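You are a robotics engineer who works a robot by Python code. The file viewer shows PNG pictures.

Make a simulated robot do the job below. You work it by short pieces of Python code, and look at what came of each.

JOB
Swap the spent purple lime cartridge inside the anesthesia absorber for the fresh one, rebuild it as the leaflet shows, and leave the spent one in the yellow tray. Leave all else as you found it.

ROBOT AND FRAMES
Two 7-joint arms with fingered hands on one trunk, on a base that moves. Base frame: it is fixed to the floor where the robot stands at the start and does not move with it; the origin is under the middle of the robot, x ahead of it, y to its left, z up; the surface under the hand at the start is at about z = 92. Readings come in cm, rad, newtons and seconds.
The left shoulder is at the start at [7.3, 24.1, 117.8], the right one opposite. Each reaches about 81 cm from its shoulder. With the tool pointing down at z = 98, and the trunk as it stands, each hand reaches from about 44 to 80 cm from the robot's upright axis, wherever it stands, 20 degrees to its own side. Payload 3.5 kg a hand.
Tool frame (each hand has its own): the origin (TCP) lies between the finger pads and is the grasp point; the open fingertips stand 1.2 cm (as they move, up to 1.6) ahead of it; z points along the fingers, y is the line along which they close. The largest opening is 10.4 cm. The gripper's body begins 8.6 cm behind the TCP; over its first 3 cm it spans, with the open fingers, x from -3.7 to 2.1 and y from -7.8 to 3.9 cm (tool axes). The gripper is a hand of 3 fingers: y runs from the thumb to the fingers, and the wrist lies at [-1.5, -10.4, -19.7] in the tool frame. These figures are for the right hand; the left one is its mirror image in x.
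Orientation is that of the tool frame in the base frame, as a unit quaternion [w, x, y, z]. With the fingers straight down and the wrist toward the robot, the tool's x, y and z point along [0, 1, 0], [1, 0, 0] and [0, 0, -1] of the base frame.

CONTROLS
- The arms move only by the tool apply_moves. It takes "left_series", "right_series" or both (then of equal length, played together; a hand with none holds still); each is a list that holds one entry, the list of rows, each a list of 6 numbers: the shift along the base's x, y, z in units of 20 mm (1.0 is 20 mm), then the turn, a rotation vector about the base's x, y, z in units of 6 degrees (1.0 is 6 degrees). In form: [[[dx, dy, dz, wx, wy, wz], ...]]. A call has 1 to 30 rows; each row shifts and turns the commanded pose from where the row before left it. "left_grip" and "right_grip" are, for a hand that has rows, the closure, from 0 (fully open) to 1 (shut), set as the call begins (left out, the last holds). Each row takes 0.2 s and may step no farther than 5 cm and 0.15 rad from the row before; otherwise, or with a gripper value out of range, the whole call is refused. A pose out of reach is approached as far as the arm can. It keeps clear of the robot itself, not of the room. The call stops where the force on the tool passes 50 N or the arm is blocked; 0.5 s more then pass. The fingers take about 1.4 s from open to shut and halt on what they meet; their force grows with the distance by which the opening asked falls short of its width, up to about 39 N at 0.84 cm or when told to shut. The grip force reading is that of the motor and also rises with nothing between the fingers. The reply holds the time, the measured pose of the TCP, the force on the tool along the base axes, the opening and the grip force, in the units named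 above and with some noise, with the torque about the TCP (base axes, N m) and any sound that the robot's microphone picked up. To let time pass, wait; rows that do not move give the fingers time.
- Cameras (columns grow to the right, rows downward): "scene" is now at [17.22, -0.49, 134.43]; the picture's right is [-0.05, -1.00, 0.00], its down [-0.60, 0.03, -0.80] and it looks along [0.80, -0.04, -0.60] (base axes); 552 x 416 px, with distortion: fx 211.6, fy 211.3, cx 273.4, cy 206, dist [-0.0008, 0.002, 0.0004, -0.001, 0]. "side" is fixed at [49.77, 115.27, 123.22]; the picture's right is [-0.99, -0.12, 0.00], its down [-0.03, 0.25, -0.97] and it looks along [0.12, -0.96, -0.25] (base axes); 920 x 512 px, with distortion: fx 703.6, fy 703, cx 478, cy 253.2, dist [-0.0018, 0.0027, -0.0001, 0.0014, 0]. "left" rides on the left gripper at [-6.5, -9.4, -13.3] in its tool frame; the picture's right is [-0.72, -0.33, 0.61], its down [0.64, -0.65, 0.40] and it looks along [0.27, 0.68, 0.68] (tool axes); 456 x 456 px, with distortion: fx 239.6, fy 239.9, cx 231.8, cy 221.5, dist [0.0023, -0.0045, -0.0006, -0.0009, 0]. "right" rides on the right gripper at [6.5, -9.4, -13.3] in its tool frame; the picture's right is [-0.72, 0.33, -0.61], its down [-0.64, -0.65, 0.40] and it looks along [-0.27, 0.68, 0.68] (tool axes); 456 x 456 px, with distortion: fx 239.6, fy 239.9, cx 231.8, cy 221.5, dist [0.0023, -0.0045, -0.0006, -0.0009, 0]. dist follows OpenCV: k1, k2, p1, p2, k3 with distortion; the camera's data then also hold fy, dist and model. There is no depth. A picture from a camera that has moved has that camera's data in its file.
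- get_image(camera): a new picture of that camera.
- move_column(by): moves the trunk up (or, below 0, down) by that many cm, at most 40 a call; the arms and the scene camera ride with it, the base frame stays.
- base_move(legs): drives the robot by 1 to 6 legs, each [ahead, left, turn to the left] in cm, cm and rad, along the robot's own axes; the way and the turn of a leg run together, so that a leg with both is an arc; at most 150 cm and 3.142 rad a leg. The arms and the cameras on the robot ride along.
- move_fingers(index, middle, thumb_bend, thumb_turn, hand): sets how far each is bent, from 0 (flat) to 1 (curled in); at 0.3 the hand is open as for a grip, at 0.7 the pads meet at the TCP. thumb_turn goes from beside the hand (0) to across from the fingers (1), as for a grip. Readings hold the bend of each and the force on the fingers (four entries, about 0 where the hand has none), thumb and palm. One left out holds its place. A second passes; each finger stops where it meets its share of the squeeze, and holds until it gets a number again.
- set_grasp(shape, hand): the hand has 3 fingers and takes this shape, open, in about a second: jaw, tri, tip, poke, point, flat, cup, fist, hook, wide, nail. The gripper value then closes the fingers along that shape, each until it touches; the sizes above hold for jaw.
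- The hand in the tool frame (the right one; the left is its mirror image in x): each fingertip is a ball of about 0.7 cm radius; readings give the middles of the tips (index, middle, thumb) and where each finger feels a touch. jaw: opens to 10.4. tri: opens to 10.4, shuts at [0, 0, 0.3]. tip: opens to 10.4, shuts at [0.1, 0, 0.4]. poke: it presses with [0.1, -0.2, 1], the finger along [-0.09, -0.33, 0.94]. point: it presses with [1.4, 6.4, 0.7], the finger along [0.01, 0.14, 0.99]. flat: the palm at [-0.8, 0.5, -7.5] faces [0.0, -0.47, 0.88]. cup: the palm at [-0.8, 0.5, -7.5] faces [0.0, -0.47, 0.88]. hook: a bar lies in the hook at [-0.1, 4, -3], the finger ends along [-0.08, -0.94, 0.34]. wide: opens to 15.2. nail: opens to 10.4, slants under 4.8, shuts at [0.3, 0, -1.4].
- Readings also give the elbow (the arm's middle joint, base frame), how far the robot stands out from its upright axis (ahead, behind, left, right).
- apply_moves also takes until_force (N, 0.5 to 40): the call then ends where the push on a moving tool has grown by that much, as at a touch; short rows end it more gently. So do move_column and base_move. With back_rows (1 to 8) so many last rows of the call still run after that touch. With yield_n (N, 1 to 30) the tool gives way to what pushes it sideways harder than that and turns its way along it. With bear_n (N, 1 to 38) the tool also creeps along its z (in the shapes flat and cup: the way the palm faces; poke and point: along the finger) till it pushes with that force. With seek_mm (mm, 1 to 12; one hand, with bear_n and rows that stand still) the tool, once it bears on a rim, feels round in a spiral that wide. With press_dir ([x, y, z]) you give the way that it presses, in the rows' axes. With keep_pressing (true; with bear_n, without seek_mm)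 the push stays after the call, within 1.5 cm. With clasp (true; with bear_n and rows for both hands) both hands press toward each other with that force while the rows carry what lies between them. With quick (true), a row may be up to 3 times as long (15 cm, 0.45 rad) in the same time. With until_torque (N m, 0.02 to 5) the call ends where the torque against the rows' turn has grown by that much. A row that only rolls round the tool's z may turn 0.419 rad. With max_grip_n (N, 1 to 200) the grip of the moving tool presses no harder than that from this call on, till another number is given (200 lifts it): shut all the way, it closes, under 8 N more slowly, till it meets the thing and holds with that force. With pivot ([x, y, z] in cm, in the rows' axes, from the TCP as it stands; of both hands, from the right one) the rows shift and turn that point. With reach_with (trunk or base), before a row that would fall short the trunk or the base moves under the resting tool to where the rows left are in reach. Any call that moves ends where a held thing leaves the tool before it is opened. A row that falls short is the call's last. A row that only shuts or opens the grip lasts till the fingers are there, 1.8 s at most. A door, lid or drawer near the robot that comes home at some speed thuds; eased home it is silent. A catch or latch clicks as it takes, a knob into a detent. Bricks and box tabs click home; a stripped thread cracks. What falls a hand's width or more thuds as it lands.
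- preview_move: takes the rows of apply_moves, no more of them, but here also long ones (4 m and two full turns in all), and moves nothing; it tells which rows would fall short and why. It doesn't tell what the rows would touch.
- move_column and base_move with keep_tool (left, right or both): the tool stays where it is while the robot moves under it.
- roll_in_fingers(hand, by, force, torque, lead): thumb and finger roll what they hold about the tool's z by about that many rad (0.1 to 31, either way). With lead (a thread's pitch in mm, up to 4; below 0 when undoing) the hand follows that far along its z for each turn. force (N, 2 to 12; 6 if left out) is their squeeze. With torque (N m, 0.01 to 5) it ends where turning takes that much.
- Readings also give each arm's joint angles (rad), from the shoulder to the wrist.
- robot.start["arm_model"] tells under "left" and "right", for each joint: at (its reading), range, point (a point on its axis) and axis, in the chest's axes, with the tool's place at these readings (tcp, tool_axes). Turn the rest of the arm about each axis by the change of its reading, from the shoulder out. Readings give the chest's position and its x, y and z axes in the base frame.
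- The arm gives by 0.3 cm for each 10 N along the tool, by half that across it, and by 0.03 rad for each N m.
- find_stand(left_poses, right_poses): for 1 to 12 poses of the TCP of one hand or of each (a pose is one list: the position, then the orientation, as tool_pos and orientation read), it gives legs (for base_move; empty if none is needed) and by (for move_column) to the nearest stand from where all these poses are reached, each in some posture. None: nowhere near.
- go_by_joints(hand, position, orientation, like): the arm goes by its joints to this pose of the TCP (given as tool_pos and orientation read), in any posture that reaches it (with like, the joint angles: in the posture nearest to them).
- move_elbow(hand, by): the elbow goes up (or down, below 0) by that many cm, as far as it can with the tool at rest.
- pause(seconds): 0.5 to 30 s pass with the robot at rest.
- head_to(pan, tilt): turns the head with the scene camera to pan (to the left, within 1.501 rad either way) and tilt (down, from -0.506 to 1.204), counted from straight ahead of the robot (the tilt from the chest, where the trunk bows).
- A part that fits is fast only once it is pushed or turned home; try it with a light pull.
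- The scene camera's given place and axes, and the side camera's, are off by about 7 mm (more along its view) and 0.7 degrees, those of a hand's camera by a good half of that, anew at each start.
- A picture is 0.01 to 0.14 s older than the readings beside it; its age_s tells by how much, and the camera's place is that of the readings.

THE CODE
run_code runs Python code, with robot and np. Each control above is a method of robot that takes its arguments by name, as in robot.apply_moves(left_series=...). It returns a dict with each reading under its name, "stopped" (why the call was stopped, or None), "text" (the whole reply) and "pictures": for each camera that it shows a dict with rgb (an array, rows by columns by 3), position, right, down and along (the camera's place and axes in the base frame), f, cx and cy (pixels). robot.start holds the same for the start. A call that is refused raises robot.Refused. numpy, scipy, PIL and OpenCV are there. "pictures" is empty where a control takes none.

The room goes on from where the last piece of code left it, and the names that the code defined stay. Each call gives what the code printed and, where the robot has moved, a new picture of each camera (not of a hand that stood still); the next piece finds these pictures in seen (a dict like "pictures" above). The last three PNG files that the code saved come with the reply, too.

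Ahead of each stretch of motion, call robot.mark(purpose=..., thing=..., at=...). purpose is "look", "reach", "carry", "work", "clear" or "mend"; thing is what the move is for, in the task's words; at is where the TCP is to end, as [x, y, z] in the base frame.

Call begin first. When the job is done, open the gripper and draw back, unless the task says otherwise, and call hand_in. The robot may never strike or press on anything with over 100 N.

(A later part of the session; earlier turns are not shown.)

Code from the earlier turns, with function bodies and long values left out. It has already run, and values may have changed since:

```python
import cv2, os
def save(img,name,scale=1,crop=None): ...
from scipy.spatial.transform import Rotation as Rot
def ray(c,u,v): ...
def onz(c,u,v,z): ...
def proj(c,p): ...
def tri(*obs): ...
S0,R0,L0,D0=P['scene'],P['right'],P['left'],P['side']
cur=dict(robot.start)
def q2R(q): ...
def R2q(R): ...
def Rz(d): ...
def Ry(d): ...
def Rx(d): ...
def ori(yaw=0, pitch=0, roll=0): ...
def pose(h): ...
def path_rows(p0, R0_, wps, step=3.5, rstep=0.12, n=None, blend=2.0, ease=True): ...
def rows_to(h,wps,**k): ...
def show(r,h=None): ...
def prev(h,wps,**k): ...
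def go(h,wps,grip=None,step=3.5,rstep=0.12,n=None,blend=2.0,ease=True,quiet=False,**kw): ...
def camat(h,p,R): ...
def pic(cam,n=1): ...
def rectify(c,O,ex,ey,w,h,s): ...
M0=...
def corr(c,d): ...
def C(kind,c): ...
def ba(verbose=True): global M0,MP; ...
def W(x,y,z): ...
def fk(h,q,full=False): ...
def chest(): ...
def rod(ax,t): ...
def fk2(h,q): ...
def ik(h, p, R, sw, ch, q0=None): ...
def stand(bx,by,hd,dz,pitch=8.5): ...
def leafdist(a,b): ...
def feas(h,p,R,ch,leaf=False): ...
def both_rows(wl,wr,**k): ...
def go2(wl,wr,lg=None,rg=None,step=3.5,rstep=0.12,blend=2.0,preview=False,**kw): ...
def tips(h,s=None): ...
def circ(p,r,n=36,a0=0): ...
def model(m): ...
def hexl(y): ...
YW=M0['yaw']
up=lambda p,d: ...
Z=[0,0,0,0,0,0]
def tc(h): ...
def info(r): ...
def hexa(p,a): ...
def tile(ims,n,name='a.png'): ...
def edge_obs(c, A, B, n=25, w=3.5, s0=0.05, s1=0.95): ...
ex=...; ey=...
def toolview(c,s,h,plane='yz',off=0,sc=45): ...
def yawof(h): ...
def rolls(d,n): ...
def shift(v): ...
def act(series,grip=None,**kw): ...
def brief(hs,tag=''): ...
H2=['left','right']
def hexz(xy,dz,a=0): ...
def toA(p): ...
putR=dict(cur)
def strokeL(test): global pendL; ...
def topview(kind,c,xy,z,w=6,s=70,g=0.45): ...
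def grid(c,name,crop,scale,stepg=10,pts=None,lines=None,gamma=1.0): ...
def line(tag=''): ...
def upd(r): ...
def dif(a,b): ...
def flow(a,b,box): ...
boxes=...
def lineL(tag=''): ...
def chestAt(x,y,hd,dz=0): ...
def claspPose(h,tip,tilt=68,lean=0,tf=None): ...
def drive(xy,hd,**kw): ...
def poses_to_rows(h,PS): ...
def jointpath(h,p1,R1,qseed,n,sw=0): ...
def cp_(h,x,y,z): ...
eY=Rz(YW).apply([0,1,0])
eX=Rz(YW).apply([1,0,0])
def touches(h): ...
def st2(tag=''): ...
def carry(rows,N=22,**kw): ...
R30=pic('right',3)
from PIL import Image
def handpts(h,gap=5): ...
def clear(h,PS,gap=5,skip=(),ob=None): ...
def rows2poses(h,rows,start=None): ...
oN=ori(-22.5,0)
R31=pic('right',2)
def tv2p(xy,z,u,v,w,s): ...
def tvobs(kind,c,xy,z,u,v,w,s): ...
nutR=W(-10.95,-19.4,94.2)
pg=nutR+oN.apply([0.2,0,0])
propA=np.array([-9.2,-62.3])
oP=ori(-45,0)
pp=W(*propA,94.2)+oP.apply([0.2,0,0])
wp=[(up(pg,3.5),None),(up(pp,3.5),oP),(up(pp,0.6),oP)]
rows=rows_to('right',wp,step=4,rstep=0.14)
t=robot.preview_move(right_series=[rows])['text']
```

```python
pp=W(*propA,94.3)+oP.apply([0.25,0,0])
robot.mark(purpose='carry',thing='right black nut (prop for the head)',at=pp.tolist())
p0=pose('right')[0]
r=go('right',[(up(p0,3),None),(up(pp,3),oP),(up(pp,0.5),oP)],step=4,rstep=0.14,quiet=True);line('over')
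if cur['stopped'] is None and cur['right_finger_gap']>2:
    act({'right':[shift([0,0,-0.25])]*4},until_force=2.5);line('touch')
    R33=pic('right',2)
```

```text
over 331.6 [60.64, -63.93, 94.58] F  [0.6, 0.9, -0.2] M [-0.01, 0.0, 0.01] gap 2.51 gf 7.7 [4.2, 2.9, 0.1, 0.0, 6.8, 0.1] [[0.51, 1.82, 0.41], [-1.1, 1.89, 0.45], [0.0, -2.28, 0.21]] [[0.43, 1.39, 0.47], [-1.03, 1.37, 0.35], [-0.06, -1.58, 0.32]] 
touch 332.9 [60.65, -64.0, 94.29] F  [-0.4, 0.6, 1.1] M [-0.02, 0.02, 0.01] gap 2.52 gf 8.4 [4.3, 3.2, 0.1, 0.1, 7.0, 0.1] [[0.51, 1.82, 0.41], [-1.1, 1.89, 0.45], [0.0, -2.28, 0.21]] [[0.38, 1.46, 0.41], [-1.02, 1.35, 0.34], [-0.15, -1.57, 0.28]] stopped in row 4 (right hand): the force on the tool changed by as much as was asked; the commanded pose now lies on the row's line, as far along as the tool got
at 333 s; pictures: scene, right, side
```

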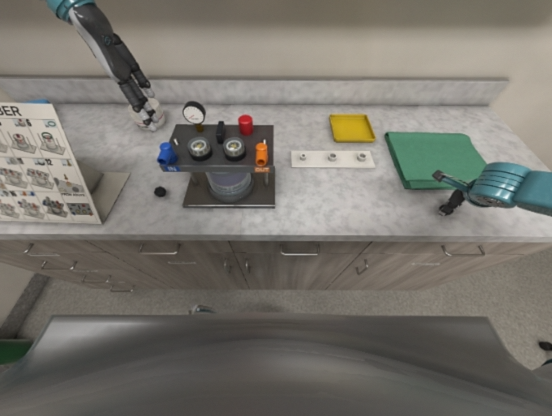

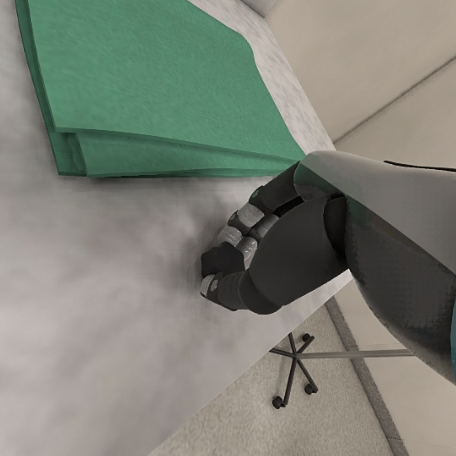

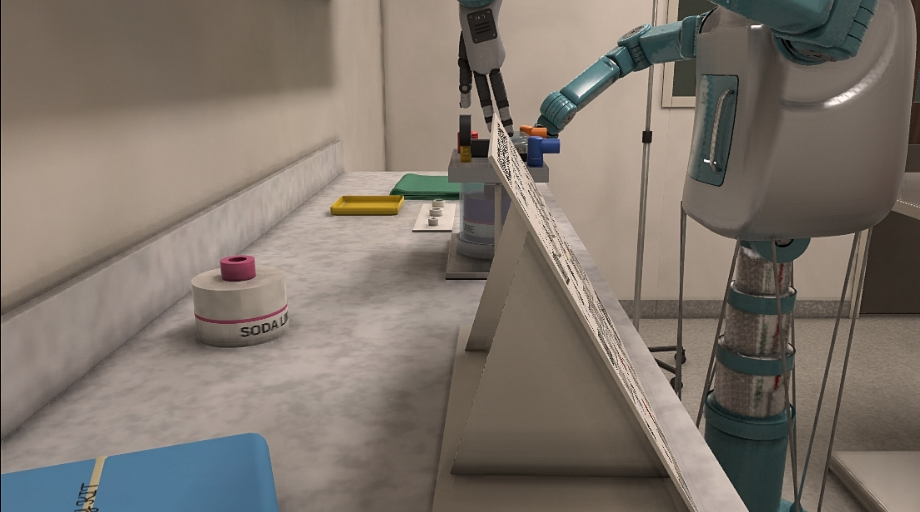

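```python
putP=dict(cur)
SG={'left':1,'right':-1}
def scoopPose(h,c=(0,0,107.03),out=0,dz=0,tilt=68,xo=2.1,ty=11.3,g=1.89):
    s=SG[h];R=ori(YW+90*s,-tilt)
    fm=np.array([-0.25*(1 if h=='right' else -1),g,0.42])
    tip=W(c[0]+s*xo,c[1]+s*(ty+out),c[2]-0.7+dz)
    return tip-R.apply(fm),R
ch=chest();print(ch[0])
for h in H2:
    for tag,kw in[('seat',{}),('pre',dict(out=3.5)),('up',dict(dz=7.5)),('park',dict(dz=-12.7)),('parkout',dict(dz=-12.7,out=3.5))]:
        p,R=scoopPose(h,**kw);print(h,tag,toA(p),feas(h,p,R,ch))
    p,R=scoopPose(h);print(clear(h,[(p,R)],4.2))
pl,Rl=scoopPose('left',out=3.5);pr,Rr=scoopPose('right',out=3.5)
p0,R0_=pose('right')
wl=[(W(toA(pl)[0],14.6,121),Rl),(pl,Rl)]
wr=[(up(p0,4),None),(W(-3,-24,108),Rr),(pr,Rr)]
a,b=both_rows(wl,wr,step=4,rstep=0.13)
print(len(a),clear('left',rows2poses('left',a),5),clear('right',rows2poses('right',b),5))
print(robot.preview_move(left_series=[a],right_series=[b])['text'])
```

```text
[ 13.75 -20.48 130.06]
left seat [  2.35  10.98 108.24]  0.07j6  0.27j6  0.48j6  0.68j6  0.50j5  0.09j3 -0.27j6
left pre [  2.35  14.48 108.24]  0.06j6  0.25j6  0.44j6  0.62j6  0.49j5  0.09j3 -0.26j6
left up [  2.35  10.98 115.74] -0.03j6  0.18j6  0.38j6  0.58j6  0.44j5  0.04j3 -0.40j6
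left park [ 2.35 10.98 95.54]  0.31j6  0.47j6  0.64j6  0.81j6  0.55j5  0.16j5  0.05j6
left parkout [ 2.35 14.48 95.54]  0.29j6  0.44j6  0.60j6  0.75j6  0.53j5  0.15j5  0.06j6
{'head': (0.7, 0, 24), 'elbL': (5.4, 0, 29), 'gauge': (1.0, 0, 24), 'domes': (3.4, 0, 24), 'rodL': (0.2, 0, 12), 'can': (4.2, 0, 24)}
right seat [ -1.85 -10.98 108.24]  0.25j6  0.48j6  0.44j7  0.47j7  0.58j7  0.26j3 -0.14j6
right pre [ -1.85 -14.48 108.24]  0.21j6  0.45j6  0.49j7  0.52j7  0.58j3  0.23j3 -0.20j6
right up [ -1.85 -10.98 115.74]  0.13j6  0.37j6  0.38j7  0.43j7  0.56j7  0.24j5 -0.28j6
right park [ -1.85 -10.98  95.54]  0.50j6  0.68j7  0.62j7  0.62j7  0.54j3  0.21j3 -0.05j2
right parkout [ -1.85 -14.48  95.54]  0.46j6  0.66j6  0.67j7  0.68j7  0.54j3 -0.21j2 -0.01j2
{'head': (0.7, 0, 24), 'elbR': (1.2, 0, 29), 'cap': (4.4, 0, 24), 'domes': (2.1, 0, 24), 'rodR': (0.2, 0, 0), 'can': (4.2, 0, 24)}
15 {'head': (1.1, 14, 24), 'gauge': (2.8, 1, 0), 'rodL': (1.8, 14, 24), 'leaf': (4.0, 14, 40)} {'head': (1.1, 14, 24), 'elbR': (2.1, 14, 24), 'domes': (5.4, 14, 24), 'rodR': (1.5, 14, 24), 'towel': (4.3, 0, 0), 'counter': (2.7, 0, 12)}
every row is in reach
left fingertips at the last pose, as now bent (base frame): [[62.2, 19.6, 100.1], [60.0, 19.1, 99.0], [64.9, 20.5, 104.6]]
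right fingertips at the last pose, as now bent (base frame): [[61.9, -15.8, 106.3], [60.2, -16.1, 106.2], [61.1, -14.5, 110.1]]
at 333 s; pictures: scene, side
```

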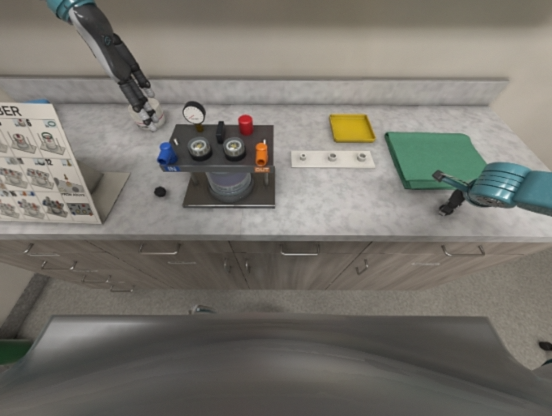

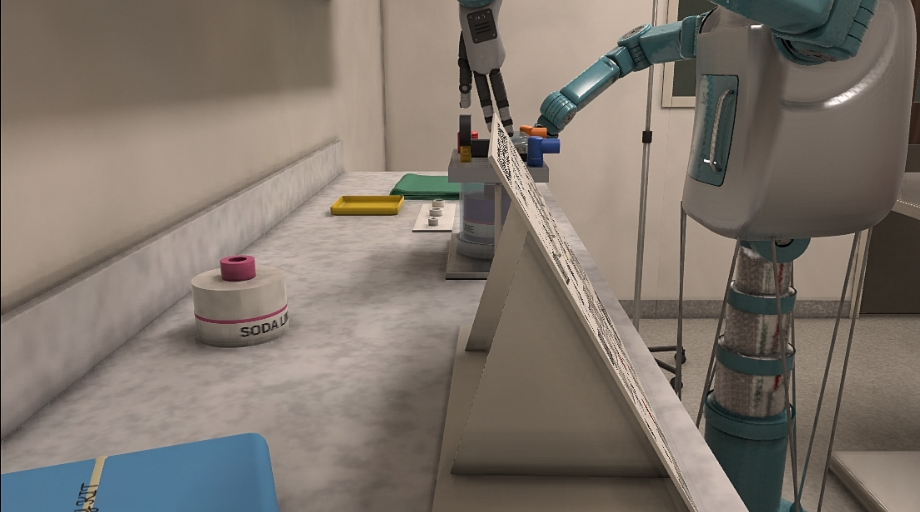

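```python
XO=2.2
pl,Rl=scoopPose('left',out=3.2,xo=XO);pr,Rr=scoopPose('right',out=3.2,xo=XO)
robot.mark(purpose='clear',thing='right black nut',at=up(pose('right')[0],4).tolist())
act({'right':[Z]},0.56)
robot.mark(purpose='reach',thing='absorber head',at=pr.tolist())
upd(robot.set_grasp(shape='jaw',hand='left'))
p0,R0_=pose('right')
wl=[(W(toA(pl)[0],14.8,121),Rl),(up(pl,3)+0.4*eY,Rl),(pl,Rl)]
wr=[(up(p0,5),None),(W(-3,-24,108),Rr),(pr,Rr)]
a,b=both_rows(wl,wr,step=4,rstep=0.13)
print(len(a),clear('left',rows2poses('left',a),4.4),clear('right',rows2poses('right',b),4.4))
r=go2(wl,wr,lg=0.56,rg=0.56,step=4,rstep=0.13)
S34=pic('scene',3);L34=pic('left',3);R34=pic('right',3);D34=pic('side',3)
for h in H2: print(h,toA(tips(h)))
```

```text
15 {'head': (0.8, 14, 24), 'gauge': (3.0, 1, 0), 'rodL': (1.8, 14, 24), 'leaf': (4.2, 14, 40)} {'head': (0.8, 14, 24), 'elbR': (1.9, 14, 24), 'domes': (5.2, 14, 24), 'rodR': (1.4, 14, 24), 'towel': (4.5, 0, 0), 'counter': (2.8, 0, 12)}
left pos [61.85, 13.13, 108.22] z [ 0.12 -0.92 -0.37] y [-0.05  0.37 -0.93] F [-0.3, -0.4, 0.2] M [-0.02, 0.04, 0.02] gap 4.59 gf 0.1 ff [0.0, 0.0, 0.0, 0.0, 0.0, 0.1] q [ 1.71  0.88 -1.87  1.15  2.27 -1.27  1.68] elbow [30.99, 27.77, 130.29]
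right pos [60.96, -15.23, 108.13] z [-0.12  0.92 -0.37] y [ 0.05 -0.37 -0.93] F [-0.2, 0.7, -0.3] M [0.0, 0.0, -0.02] gap 4.5 gf 0.0 ff [0.0, 0.1, 0.0, 0.0, 0.0, 0.0] q [ 1.64  0.55 -1.72  1.58  1.91 -0.97  2.47] elbow [47.68, -53.42, 129.48]
t 338.9 stopped None []
left [[  2.97  14.72 105.29]
 [  1.32  14.75 105.27]
 [  2.3   12.58 110.91]]
right [[ -1.62 -14.66 105.25]
 [ -3.26 -14.77 105.21]
 [ -2.19 -12.59 110.9 ]]
at 339 s; pictures: scene, right, left, side
```

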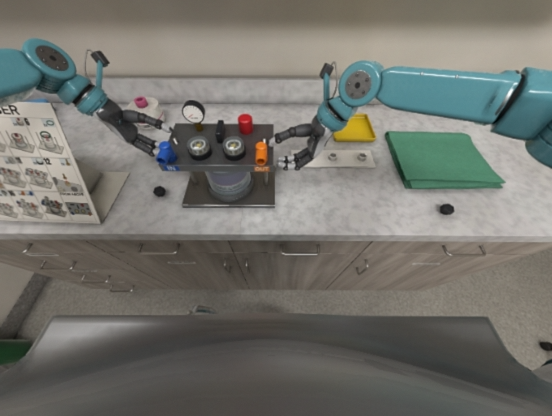

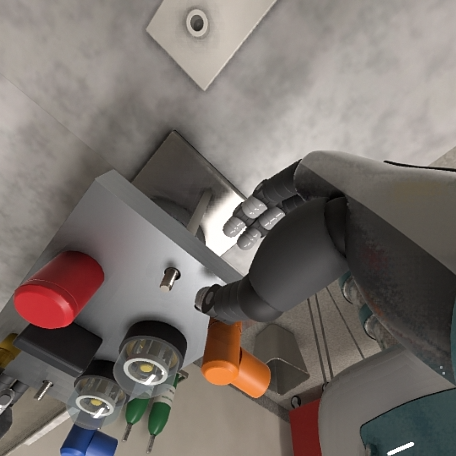

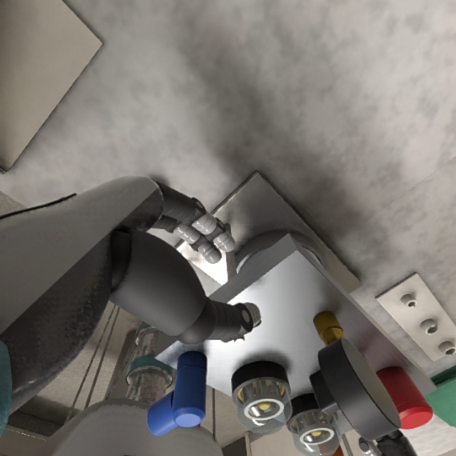

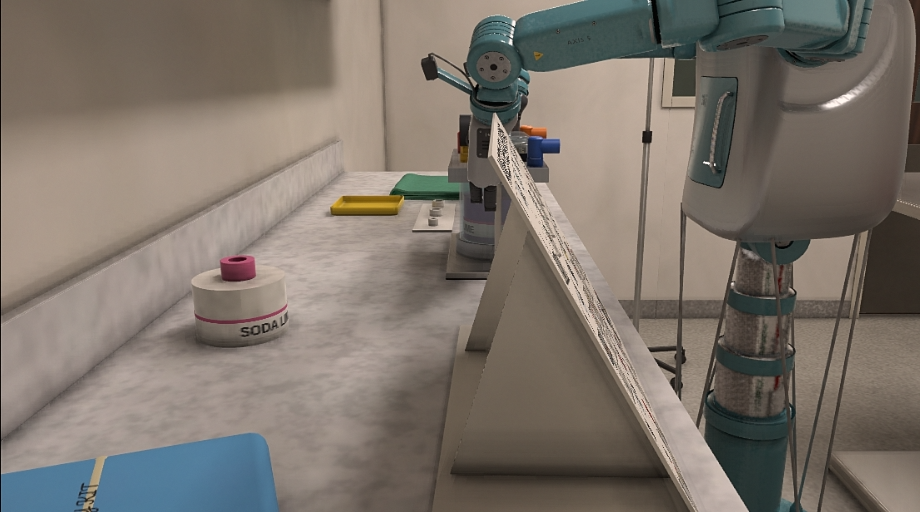

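```python
def headlines(c=(0,0,107.03),Rh=None):
    Rh=Rh or Rot.identity();f=lambda x,y,z:W(*(np.array(c)+Rh.apply([x,y,z])))
    a,b=7.416,12.907;L=[]
    for z in(0,2.11):
        cs=[(a,b),(-a,b),(-a,-b),(a,-b),(a,b)]
        for i in range(4): L.append(np.array([f(cs[i][0]*(1-s)+cs[i+1][0]*s,cs[i][1]*(1-s)+cs[i+1][1]*s,z) for s in np.linspace(0,1,6)]))
    t=np.linspace(0,2*np.pi,20)
    for s in(1,-1): L.append(np.array([f(0.55*np.cos(x),s*10.7+0.55*np.sin(x),2.11) for x in t]))
    return L
rodl=[np.array([W(0,s*10.7,93.2),W(0,s*10.7,110.8)]) for s in(1,-1)]
a=grid(C('right',R34),'t.png',(60,140,300,380),3,0,pts=tips('right'),lines=headlines()+rodl)
b=grid(C('left',L34),'t.png',(150,170,390,410),3,0,pts=tips('left'),lines=headlines()+rodl)
tile([b,a],2,'a.png')
p,R=pose('right')
O=W(-1.6,-9,118);im=rectify(C('scene',S34),O,-eY,np.array([0,0,-1.]),18,16,50).copy()
for z in range(103,118): cv2.line(im,(0,int((118-z)*50)),(15,int((118-z)*50)),(0,255,0))
for t in toA(tips('right')): cv2.circle(im,(int((-t[1]-9)*50),int((118-t[2])*50)),35,(0,255,0))
Image.fromarray(im).save('b.png')
grid(C('side',D34),'c.png',(440,130,530,230),8,10,pts=tips('left'),gamma=0.6);
```

```text
at 339 s; pictures: a.png, b.png, c.png
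```

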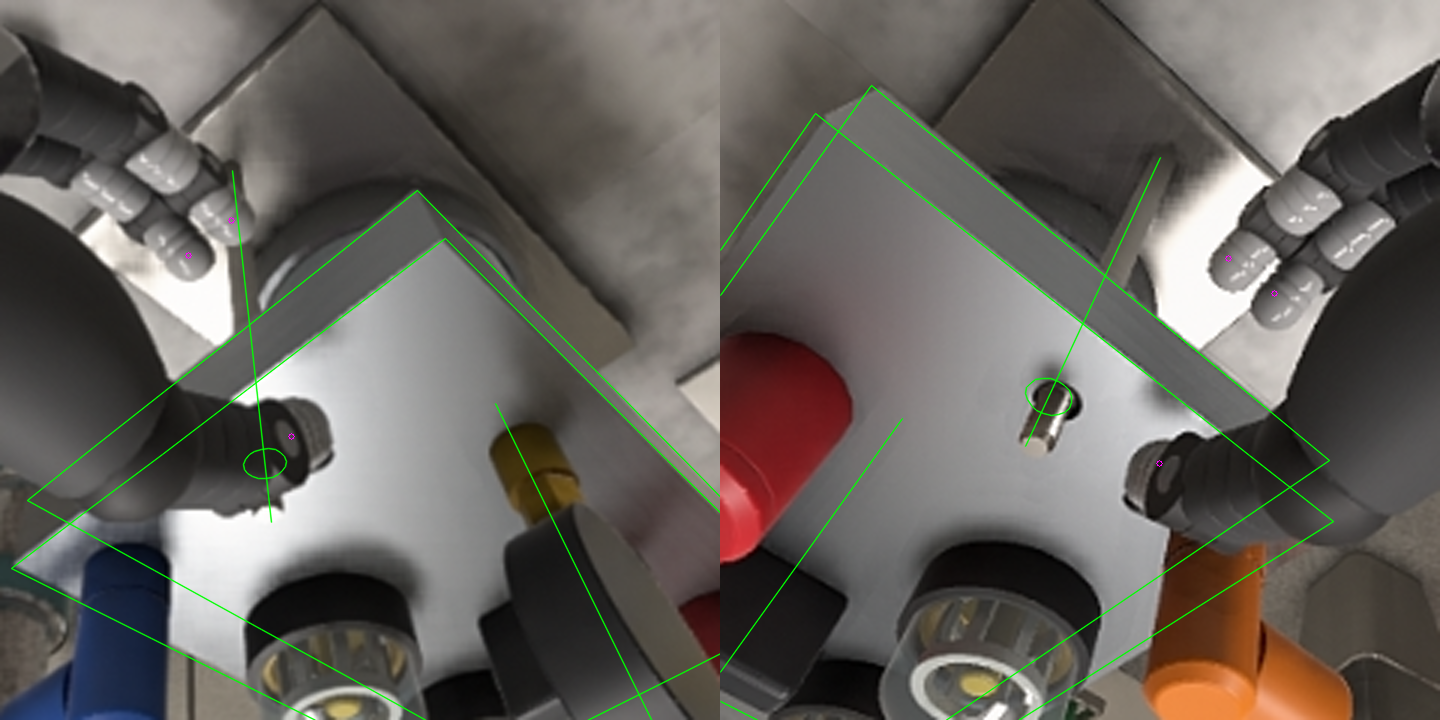

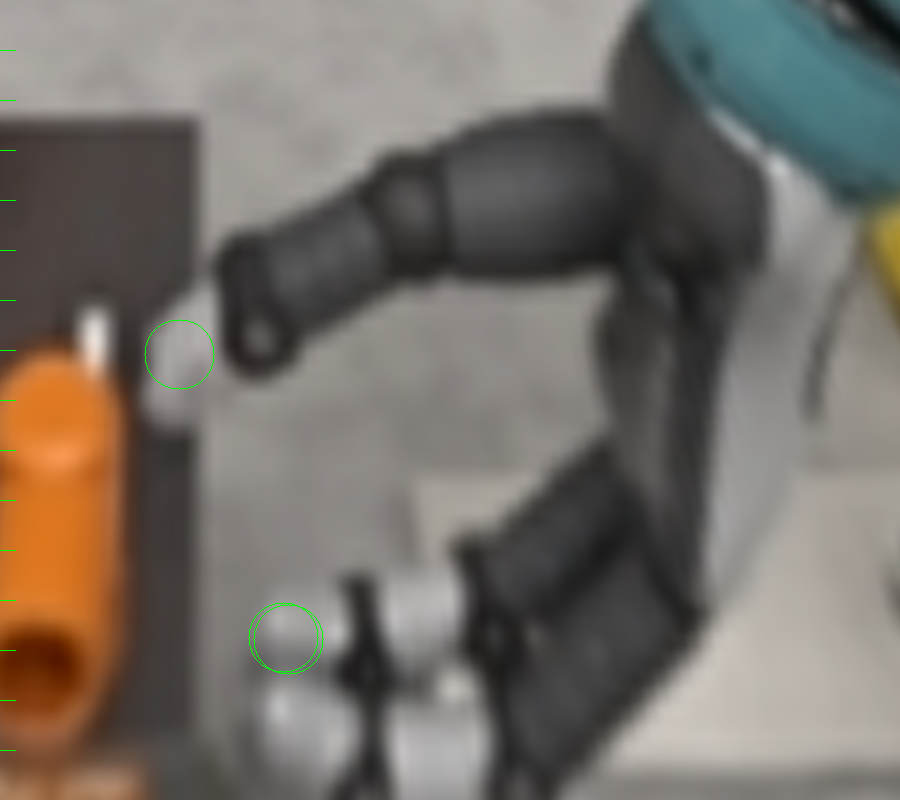

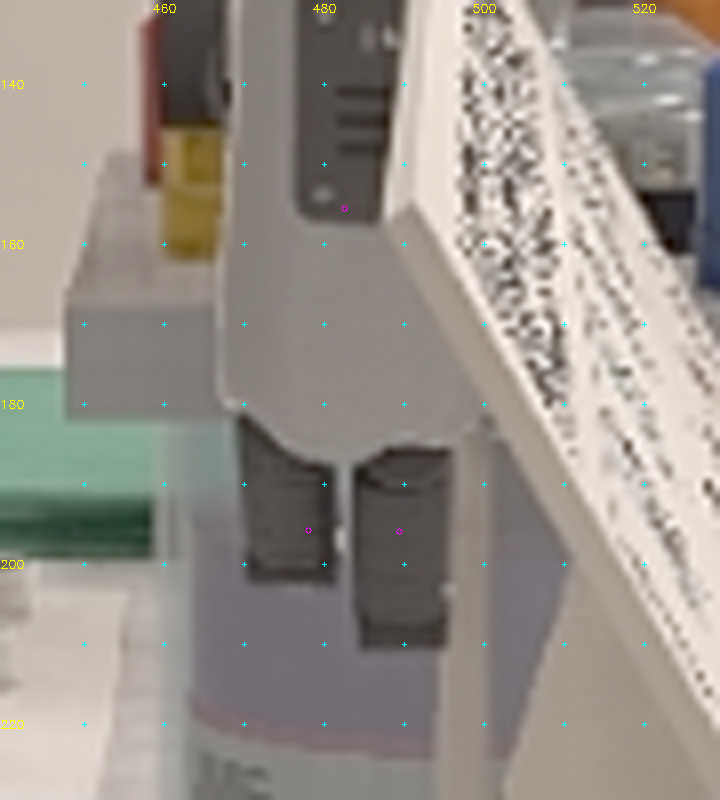

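```python
def prof(kind,c,h,s,x,y0=-7,y1=9,z0=-12,z1=2,sc=45,g=0.55):
    p=np.array(s[h+'_tool_pos']);R=q2R(s[h+'_orientation'])
    im=rectify(C(kind,c),p+R.apply([x,y0,z0]),R.apply([0,1,0]),R.apply([0,0,1]),y1-y0,z1-z0,sc);im=(255*(im/255.)**g).astype(np.uint8).copy()
    for y in range(y0,y1+1):
        for z in range(z0,z1+1): cv2.drawMarker(im,(int((y-y0)*sc),int((z-z0)*sc)),(0,255,255) if y%2 or z%2 else (255,255,0),cv2.MARKER_CROSS,5)
        if y%2==0: cv2.putText(im,str(y),(int((y-y0)*sc)-6,14),0,0.5,(255,255,0),1)
    for z in range(z0,z1+1,2): cv2.putText(im,str(z),(0,int((z-z0)*sc)+5),0,0.5,(255,255,0),1)
    for t in s[h+'_fingertips']: cv2.circle(im,(int((t[1]-y0)*sc),int((t[2]-z0)*sc)),int(0.7*sc),(0,255,0),1)
    return im
cur34=dict(cur)
ims=[prof('scene',S34,'right',cur34,-1.1),prof('right',R34,'right',cur34,0.6),prof('right',R33,'right',putP,0.6),prof('side',D0,'left',robot.start,-0.3)]
tile(ims,2,'a.png')
```

```text
at 339 s; pictures: a.png
```

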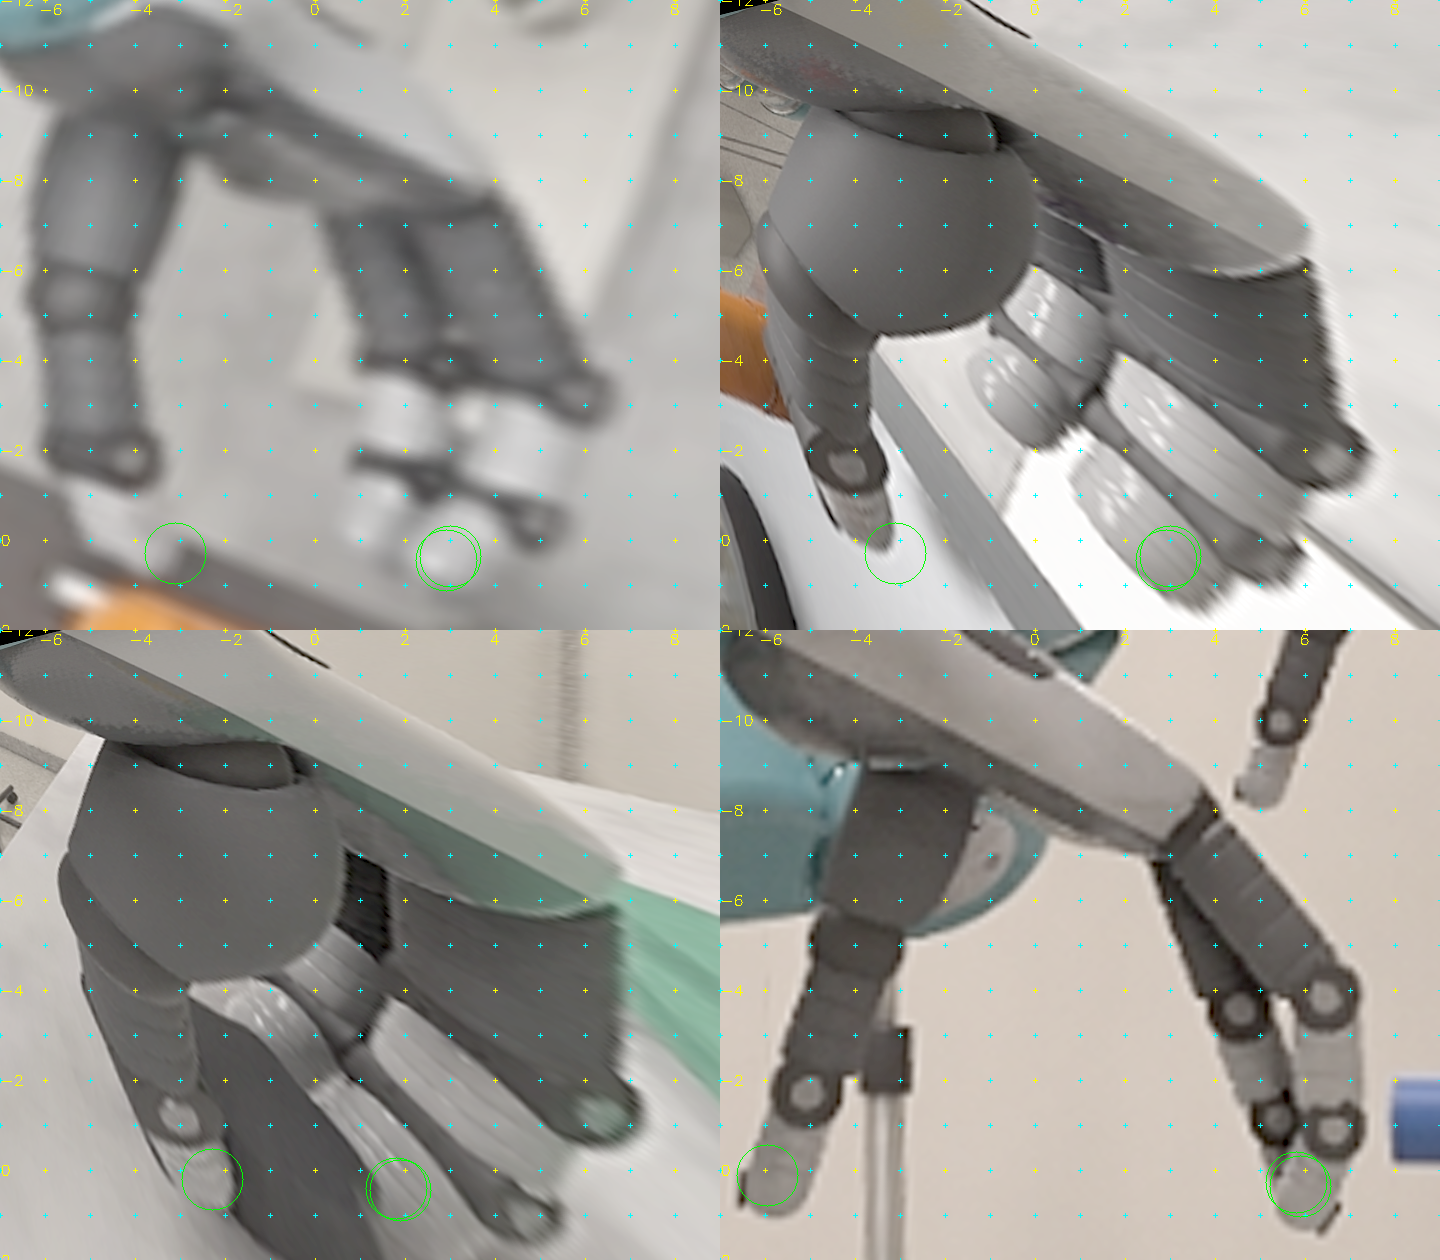

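```python
SK=dict(tilt=51,xo=2.05,ty=11.55,g=2.3)
ch=chest();print(ch[0])
for h in H2:
    for tag,kw in[('seat',dict(dz=-0.1)),('up',dict(dz=7.5)),('park',dict(dz=-12.7)),('parkout',dict(dz=-12.7,out=3.5))]:
        p,R=scoopPose(h,**kw,**SK);print(h,tag,toA(p),feas(h,p,R,ch))
    p,R=scoopPose(h,dz=-0.1,**SK);print(clear(h,[(p,R)],4.8))
pl,Rl=scoopPose('left',dz=-0.1,**SK);pr,Rr=scoopPose('right',dz=-0.1,**SK)
wl=[(pl+2.0*eY,Rl),(pl,Rl)];wr=[(pr-2.0*eY,Rr),(pr,Rr)]
a,b=both_rows(wl,wr,step=1.0,rstep=0.1,blend=0.8)
print(len(a),clear('left',rows2poses('left',a),4.8),clear('right',rows2poses('right',b),4.8))
for h,rw in(('left',a),('right',b)):
    for p,R in rows2poses(h,rw): print(h[0],toA(p+R.apply([[0.6,3.1,0.42],[0,-3.2,0.28]])).ravel())
a2=a+[[0,0,3.75,0,0,0],[0,0,-10.2,0,0,0]];b2=b+[[0,0,3.75,0,0,0],[0,0,-10.2,0,0,0]]
print(robot.preview_move(left_series=[a2],right_series=[b2])['text'])
```

```text
[ 13.79 -20.58 129.78]
left seat [  2.3   10.43 108.28] -0.06j6  0.13j6  0.35j6  0.57j6  0.52j3  0.10j3 -0.25j6
left up [  2.3   10.43 115.88] -0.18j6  0.02j6  0.24j6  0.45j6  0.49j3  0.08j3 -0.38j6
left park [ 2.3  10.43 95.68]  0.20j6  0.36j6  0.55j6  0.76j6  0.60j3  0.18j3  0.05j6
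left parkout [ 2.3  13.93 95.68]  0.19j6  0.35j6  0.54j6  0.74j6  0.61j3  0.18j3  0.05j6
{'head': (0.4, 0, 1), 'elbL': (5.1, 0, 34), 'gauge': (0.6, 0, 29), 'domes': (2.6, 0, 24), 'rodL': (0.5, 0, 12), 'can': (3.2, 0, 24)}
right seat [ -1.8  -10.43 108.28]  0.01j6  0.21j6  0.33j7  0.32j7  0.38j7  0.34j3 -0.22j2
right up [ -1.8  -10.43 115.88] -0.11j6  0.09j6  0.30j7  0.32j7  0.39j7  0.40j3  0.10j5
right park [ -1.8  -10.43  95.68]  0.28j6  0.45j6  0.43j7  0.39j7  0.41j7  0.25j3 -0.14j2
right parkout [ -1.8  -13.93  95.68]  0.25j6  0.42j6  0.46j7  0.42j7  0.44j7  0.24j3 -0.10j2
{'head': (0.4, 0, 1), 'elbR': (1.2, 0, 29), 'cap': (3.9, 0, 29), 'domes': (0.6, 0, 24), 'rodR': (0.5, 0, 0), 'can': (3.2, 0, 24)}
7 {'head': (0.4, 6, 1), 'elbL': (5.1, 6, 34), 'gauge': (0.6, 6, 29), 'domes': (2.6, 6, 24), 'rodL': (0.5, 6, 12), 'can': (3.2, 6, 24), 'leaf': (5.3, 0, 40)} {'head': (0.4, 6, 1), 'elbR': (1.2, 4, 29), 'cap': (3.9, 6, 29), 'domes': (0.6, 6, 24), 'rodR': (0.5, 6, 0), 'can': (3.2, 6, 24)}
l [  1.76  14.68 105.23   2.38  12.21 111.03]
l [  1.74  14.48 105.33   2.35  11.54 110.91]
l [  1.72  14.28 105.45   2.33  10.89 110.76]
l [  1.71  13.99 105.59   2.31  10.17 110.6 ]
l [  1.7   13.3  105.61   2.3    9.44 110.59]
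l [  1.7   12.47 105.61   2.3    8.61 110.59]
l [  1.7   12.05 105.61   2.3    8.2  110.59]
r [ -1.53 -14.67 105.15  -2.12 -12.22 110.96]
r [ -1.42 -14.48 105.28  -2.02 -11.56 110.86]
r [ -1.32 -14.28 105.42  -1.92 -10.9  110.74]
r [ -1.23 -14.   105.58  -1.83 -10.19 110.6 ]
r [ -1.2  -13.31 105.61  -1.8   -9.45 110.59]
r [ -1.2  -12.47 105.61  -1.8   -8.62 110.59]
r [ -1.2  -12.05 105.61  -1.8   -8.2  110.59]
every row is in reach
left fingertips at the last pose, as now bent (base frame): [[62.7, 11.4, 92.7], [61.0, 11.2, 92.7], [62.6, 7.6, 97.5]]
right fingertips at the last pose, as now bent (base frame): [[61.8, -13.2, 92.9], [60.1, -13.4, 92.9], [60.7, -9.5, 97.6]]
at 339 s; pictures: scene, side
```

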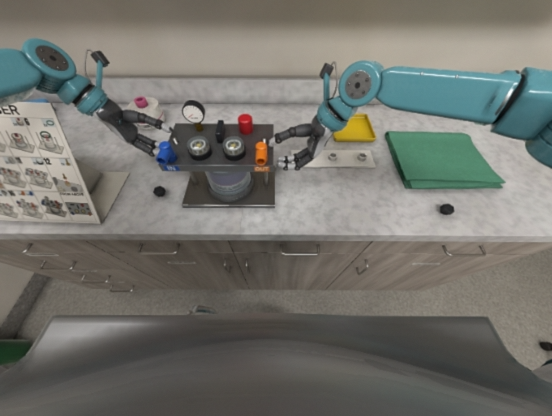

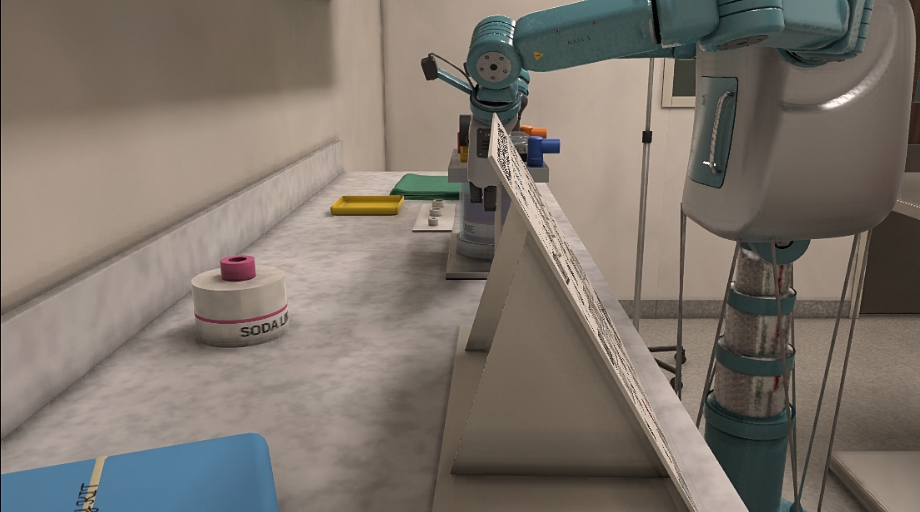

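```python
pr=pr-0.1*eX
wl=[(pl+2.0*eY,Rl),(pl,Rl)];wr=[(pr-2.0*eY,Rr),(pr,Rr)]
r=go2(wl,wr,step=1.0,rstep=0.1,blend=0.8,until_force=5)
def hs(tag=''):
    for h in H2:
        p,R=pose(h);F=np.array(cur.get(h+'_mean force') or cur[h+'_force']);t=cur.get(h+'_touch') or [None]*3
        print(tag,h[0],'t',cur['clock'],'tcp',toA(p),'F',Rz(-YW).apply(F),'M',Rz(-YW).apply(cur[h+'_moment']),'gap',cur[h+'_finger_gap'],'gf',cur[h+'_grip_force'],'ff',cur[h+'_finger forces'],'bend',cur[h+'_bend'],'\n    tips',toA(tips(h)).ravel(),'touch',[None if x is None else toA(p+R.apply(x)).round(2).tolist() for x in t])
    if cur['stopped']: print('STOP',cur['stopped'])
hs('in')
if cur['stopped'] is None:
    act({'left':[Z],'right':[Z]},0.74,max_grip_n=6);hs('shut')
    L35=pic('left',3);R35=pic('right',3);D35=pic('side',3);cur35=dict(cur)
    grid(C('side',D35),'c.png',(440,130,530,230),8,10,pts=tips('left'),gamma=0.6);
```

```text
left pos [62.27, 9.7, 108.26] z [ 0.1  -0.77 -0.63] y [-0.08  0.63 -0.78] F [-0.3, -0.1, 0.2] M [0.04, -0.05, 0.06] gap 4.59 gf 0.1 ff [0.0, 0.0, 0.0, 0.0, 0.0, 0.0] q [ 1.88  0.76 -2.02  1.33  2.04 -1.24  2.01] elbow [33.27, 25.31, 134.21]
right pos [60.85, -11.75, 108.4] z [-0.1   0.77 -0.63] y [ 0.08 -0.63 -0.78] F [0.4, 0.2, 0.2] M [0.0, -0.01, 0.01] gap 4.5 gf 0.0 ff [0.0, 0.0, 0.0, 0.0, 0.1, 0.0] q [ 1.77  0.28 -1.79  1.43  1.84 -1.19  2.66] elbow [48.97, -45.53, 132.93]
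t 341.0 stopped None []
in l t 341.0 tcp [  2.35  10.55 108.26] F [-0.31 -0.06  0.2 ] M [ 0.03 -0.05  0.06] gap 4.59 gf 0.1 ff [0.0, 0.0, 0.0, 0.0, 0.0, 0.0] bend [0.52, 0.52, 0.52, 1.0] 
    tips [  2.95  12.1  105.67   1.3   12.14 105.66   2.26   8.4  110.42] touch [None, None, None]
in r t 341.0 tcp [ -1.84 -10.54 108.4 ] F [0.42 0.15 0.2 ] M [-0.   -0.01  0.01] gap 4.5 gf 0.0 ff [0.0, 0.0, 0.0, 0.0, 0.1, 0.0] bend [0.53, 0.52, 0.53, 1.0] 
    tips [ -1.28 -12.03 105.85  -2.92 -12.14 105.84  -1.85  -8.36 110.62] touch [None, None, None]
shut l t 342.3 tcp [  2.35  10.59 108.24] F [ 0.18  0.55 -0.1 ] M [-0.17  0.01  0.04] gap 3.16 gf 5.8 ff [4.4, 0.6, 0.0, 0.1, 3.6, 0.0] bend [0.59, 0.6, 0.57, 1.0] 
    tips [  3.01  11.61 106.37   1.31  11.72 106.43   2.38   9.04 109.82] touch [[2.99, 13.07, 106.97], [1.23, 11.71, 107.08], [2.32, 9.08, 109.23]]
shut r t 342.3 tcp [ -1.84 -10.56 108.35] F [-0.13 -0.35 -0.15] M [ 0.09  0.01 -0.03] gap 3.21 gf 5.5 ff [3.9, 1.8, 0.1, 0.0, 3.4, 0.0] bend [0.58, 0.59, 0.58, 1.0] 
    tips [ -1.28 -11.73 106.33  -2.98 -11.69 106.49  -1.85  -9.11 109.89] touch [[-1.11, -13.03, 106.99], [-2.92, -11.6, 107.09], [-1.9, -9.05, 109.15]]
at 342 s; pictures: scene, right, left, side, c.png
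```

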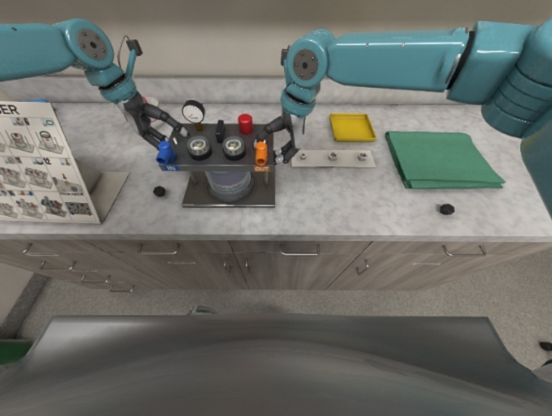

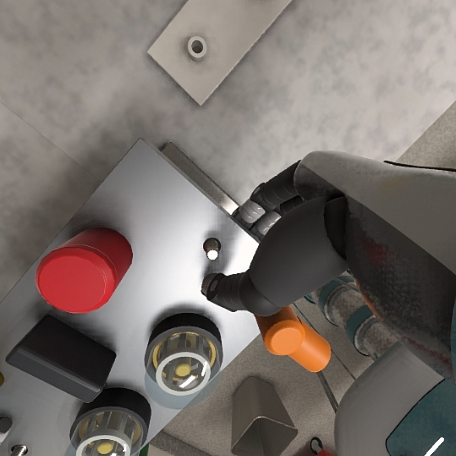

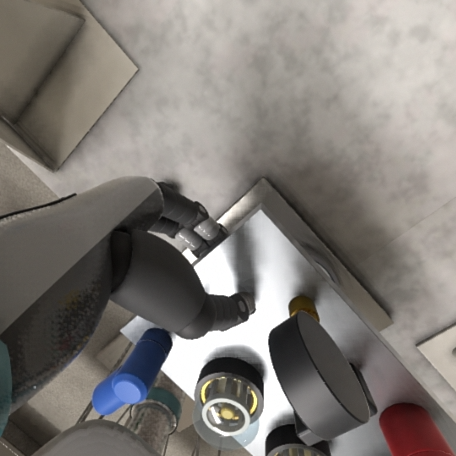

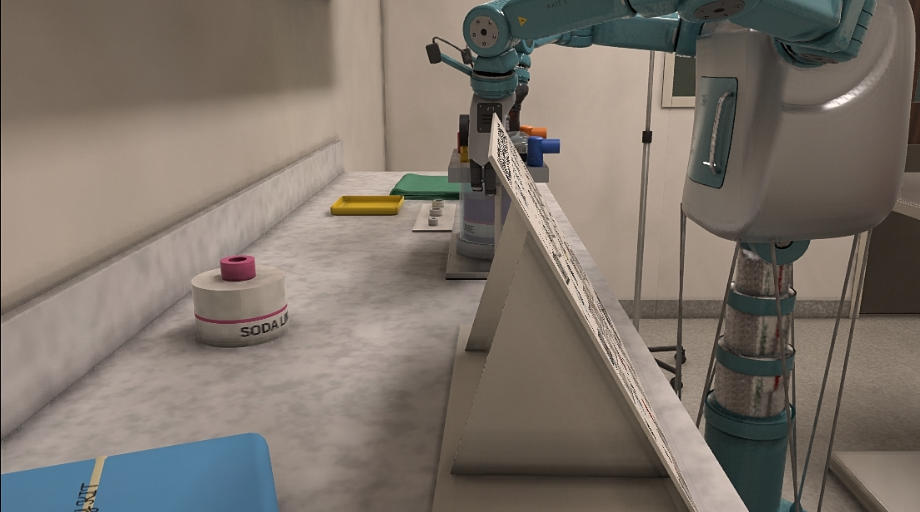

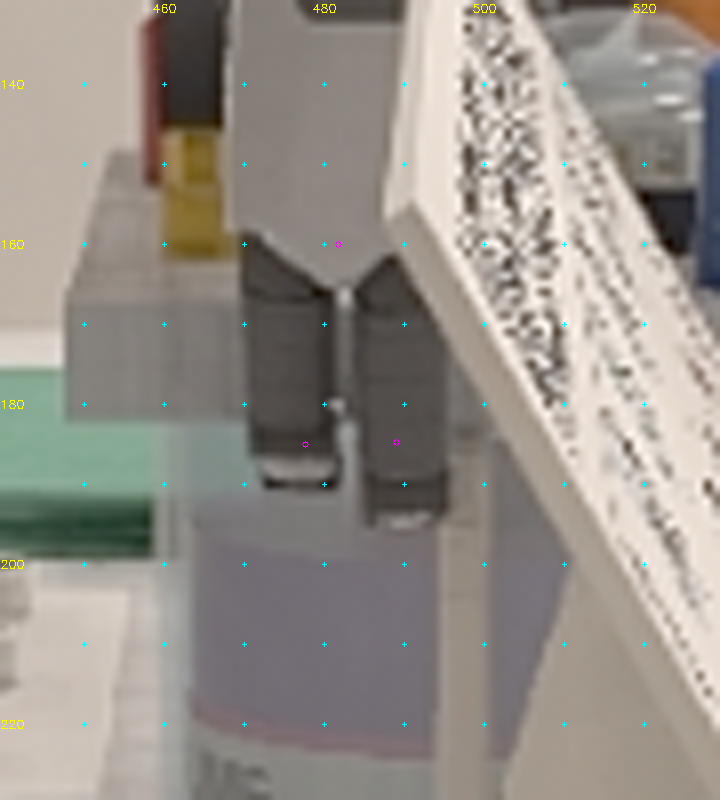

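```python
robot.mark(purpose='carry',thing='absorber head',at=W(-3.7-1.85,-62.2-10.5,95.7).tolist())
rw=[shift([0,0,0.2])]*5+[Z,Z]
act({'left':rw,'right':rw},max_grip_n=9);hs('lift')
L36=pic('left',3);R36=pic('right',3);D36=pic('side',3);cur36=dict(cur)
print(boxes,{k:flow(D35,D36,boxes[k]) for k in boxes})
grid(C('side',D36),'c.png',(430,100,580,230),7,10,gamma=0.6);
```

```text
lift l t 344.2 tcp [  2.46  10.59 109.04] F [ 0.57  1.95 -6.38] M [-0.13  0.03 -0.01] gap 2.85 gf 1.2 ff [5.3, 1.6, 0.1, 0.0, 0.0, 0.1] bend [0.58, 0.58, 0.58, 1.0] 
    tips [  3.08  11.68 107.04   1.36  11.73 107.05   2.49   9.12 110.6 ] touch [[3.16, 12.88, 107.39], [1.28, 11.64, 107.26], None]
lift r t 344.2 tcp [ -1.66 -10.7  109.12] F [ 1.28 -2.15 -6.98] M [ 0.1  -0.01 -0.02] gap 2.88 gf 0.1 ff [4.6, 2.5, 0.0, 0.0, 0.0, 0.0] bend [0.57, 0.58, 0.59, 1.0] 
    tips [ -1.08 -11.81 106.96  -2.76 -11.85 107.11  -1.65  -9.1  110.62] touch [[-0.97, -13.25, 107.47], [-2.8, -11.79, 107.23], None]
STOP stopped in row 7 (right hand): the held thing left the tool; the commanded pose is now the measured one
{'gauge': (456, 111, 468, 122), 'blue': (545, 135, 563, 156), 'orange': (530, 122, 550, 133), 'headBL': (444, 163, 456, 186), 'headFL': (540, 170, 553, 186), 'cart': (456, 215, 480, 245), 'plate': (442, 262, 460, 283)} {'gauge': array([ 2.89, -4.  ]), 'blue': array([1.61, 1.86]), 'orange': array([ 1.33, -0.2 ]), 'headBL': array([ 0.16, -0.36]), 'headFL': array([0.12, 1.39]), 'cart': array([0.03, 0.  ]), 'plate': array([-0.08, -0.05])}
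at 345 s; pictures: scene, right, left, side, c.png
```

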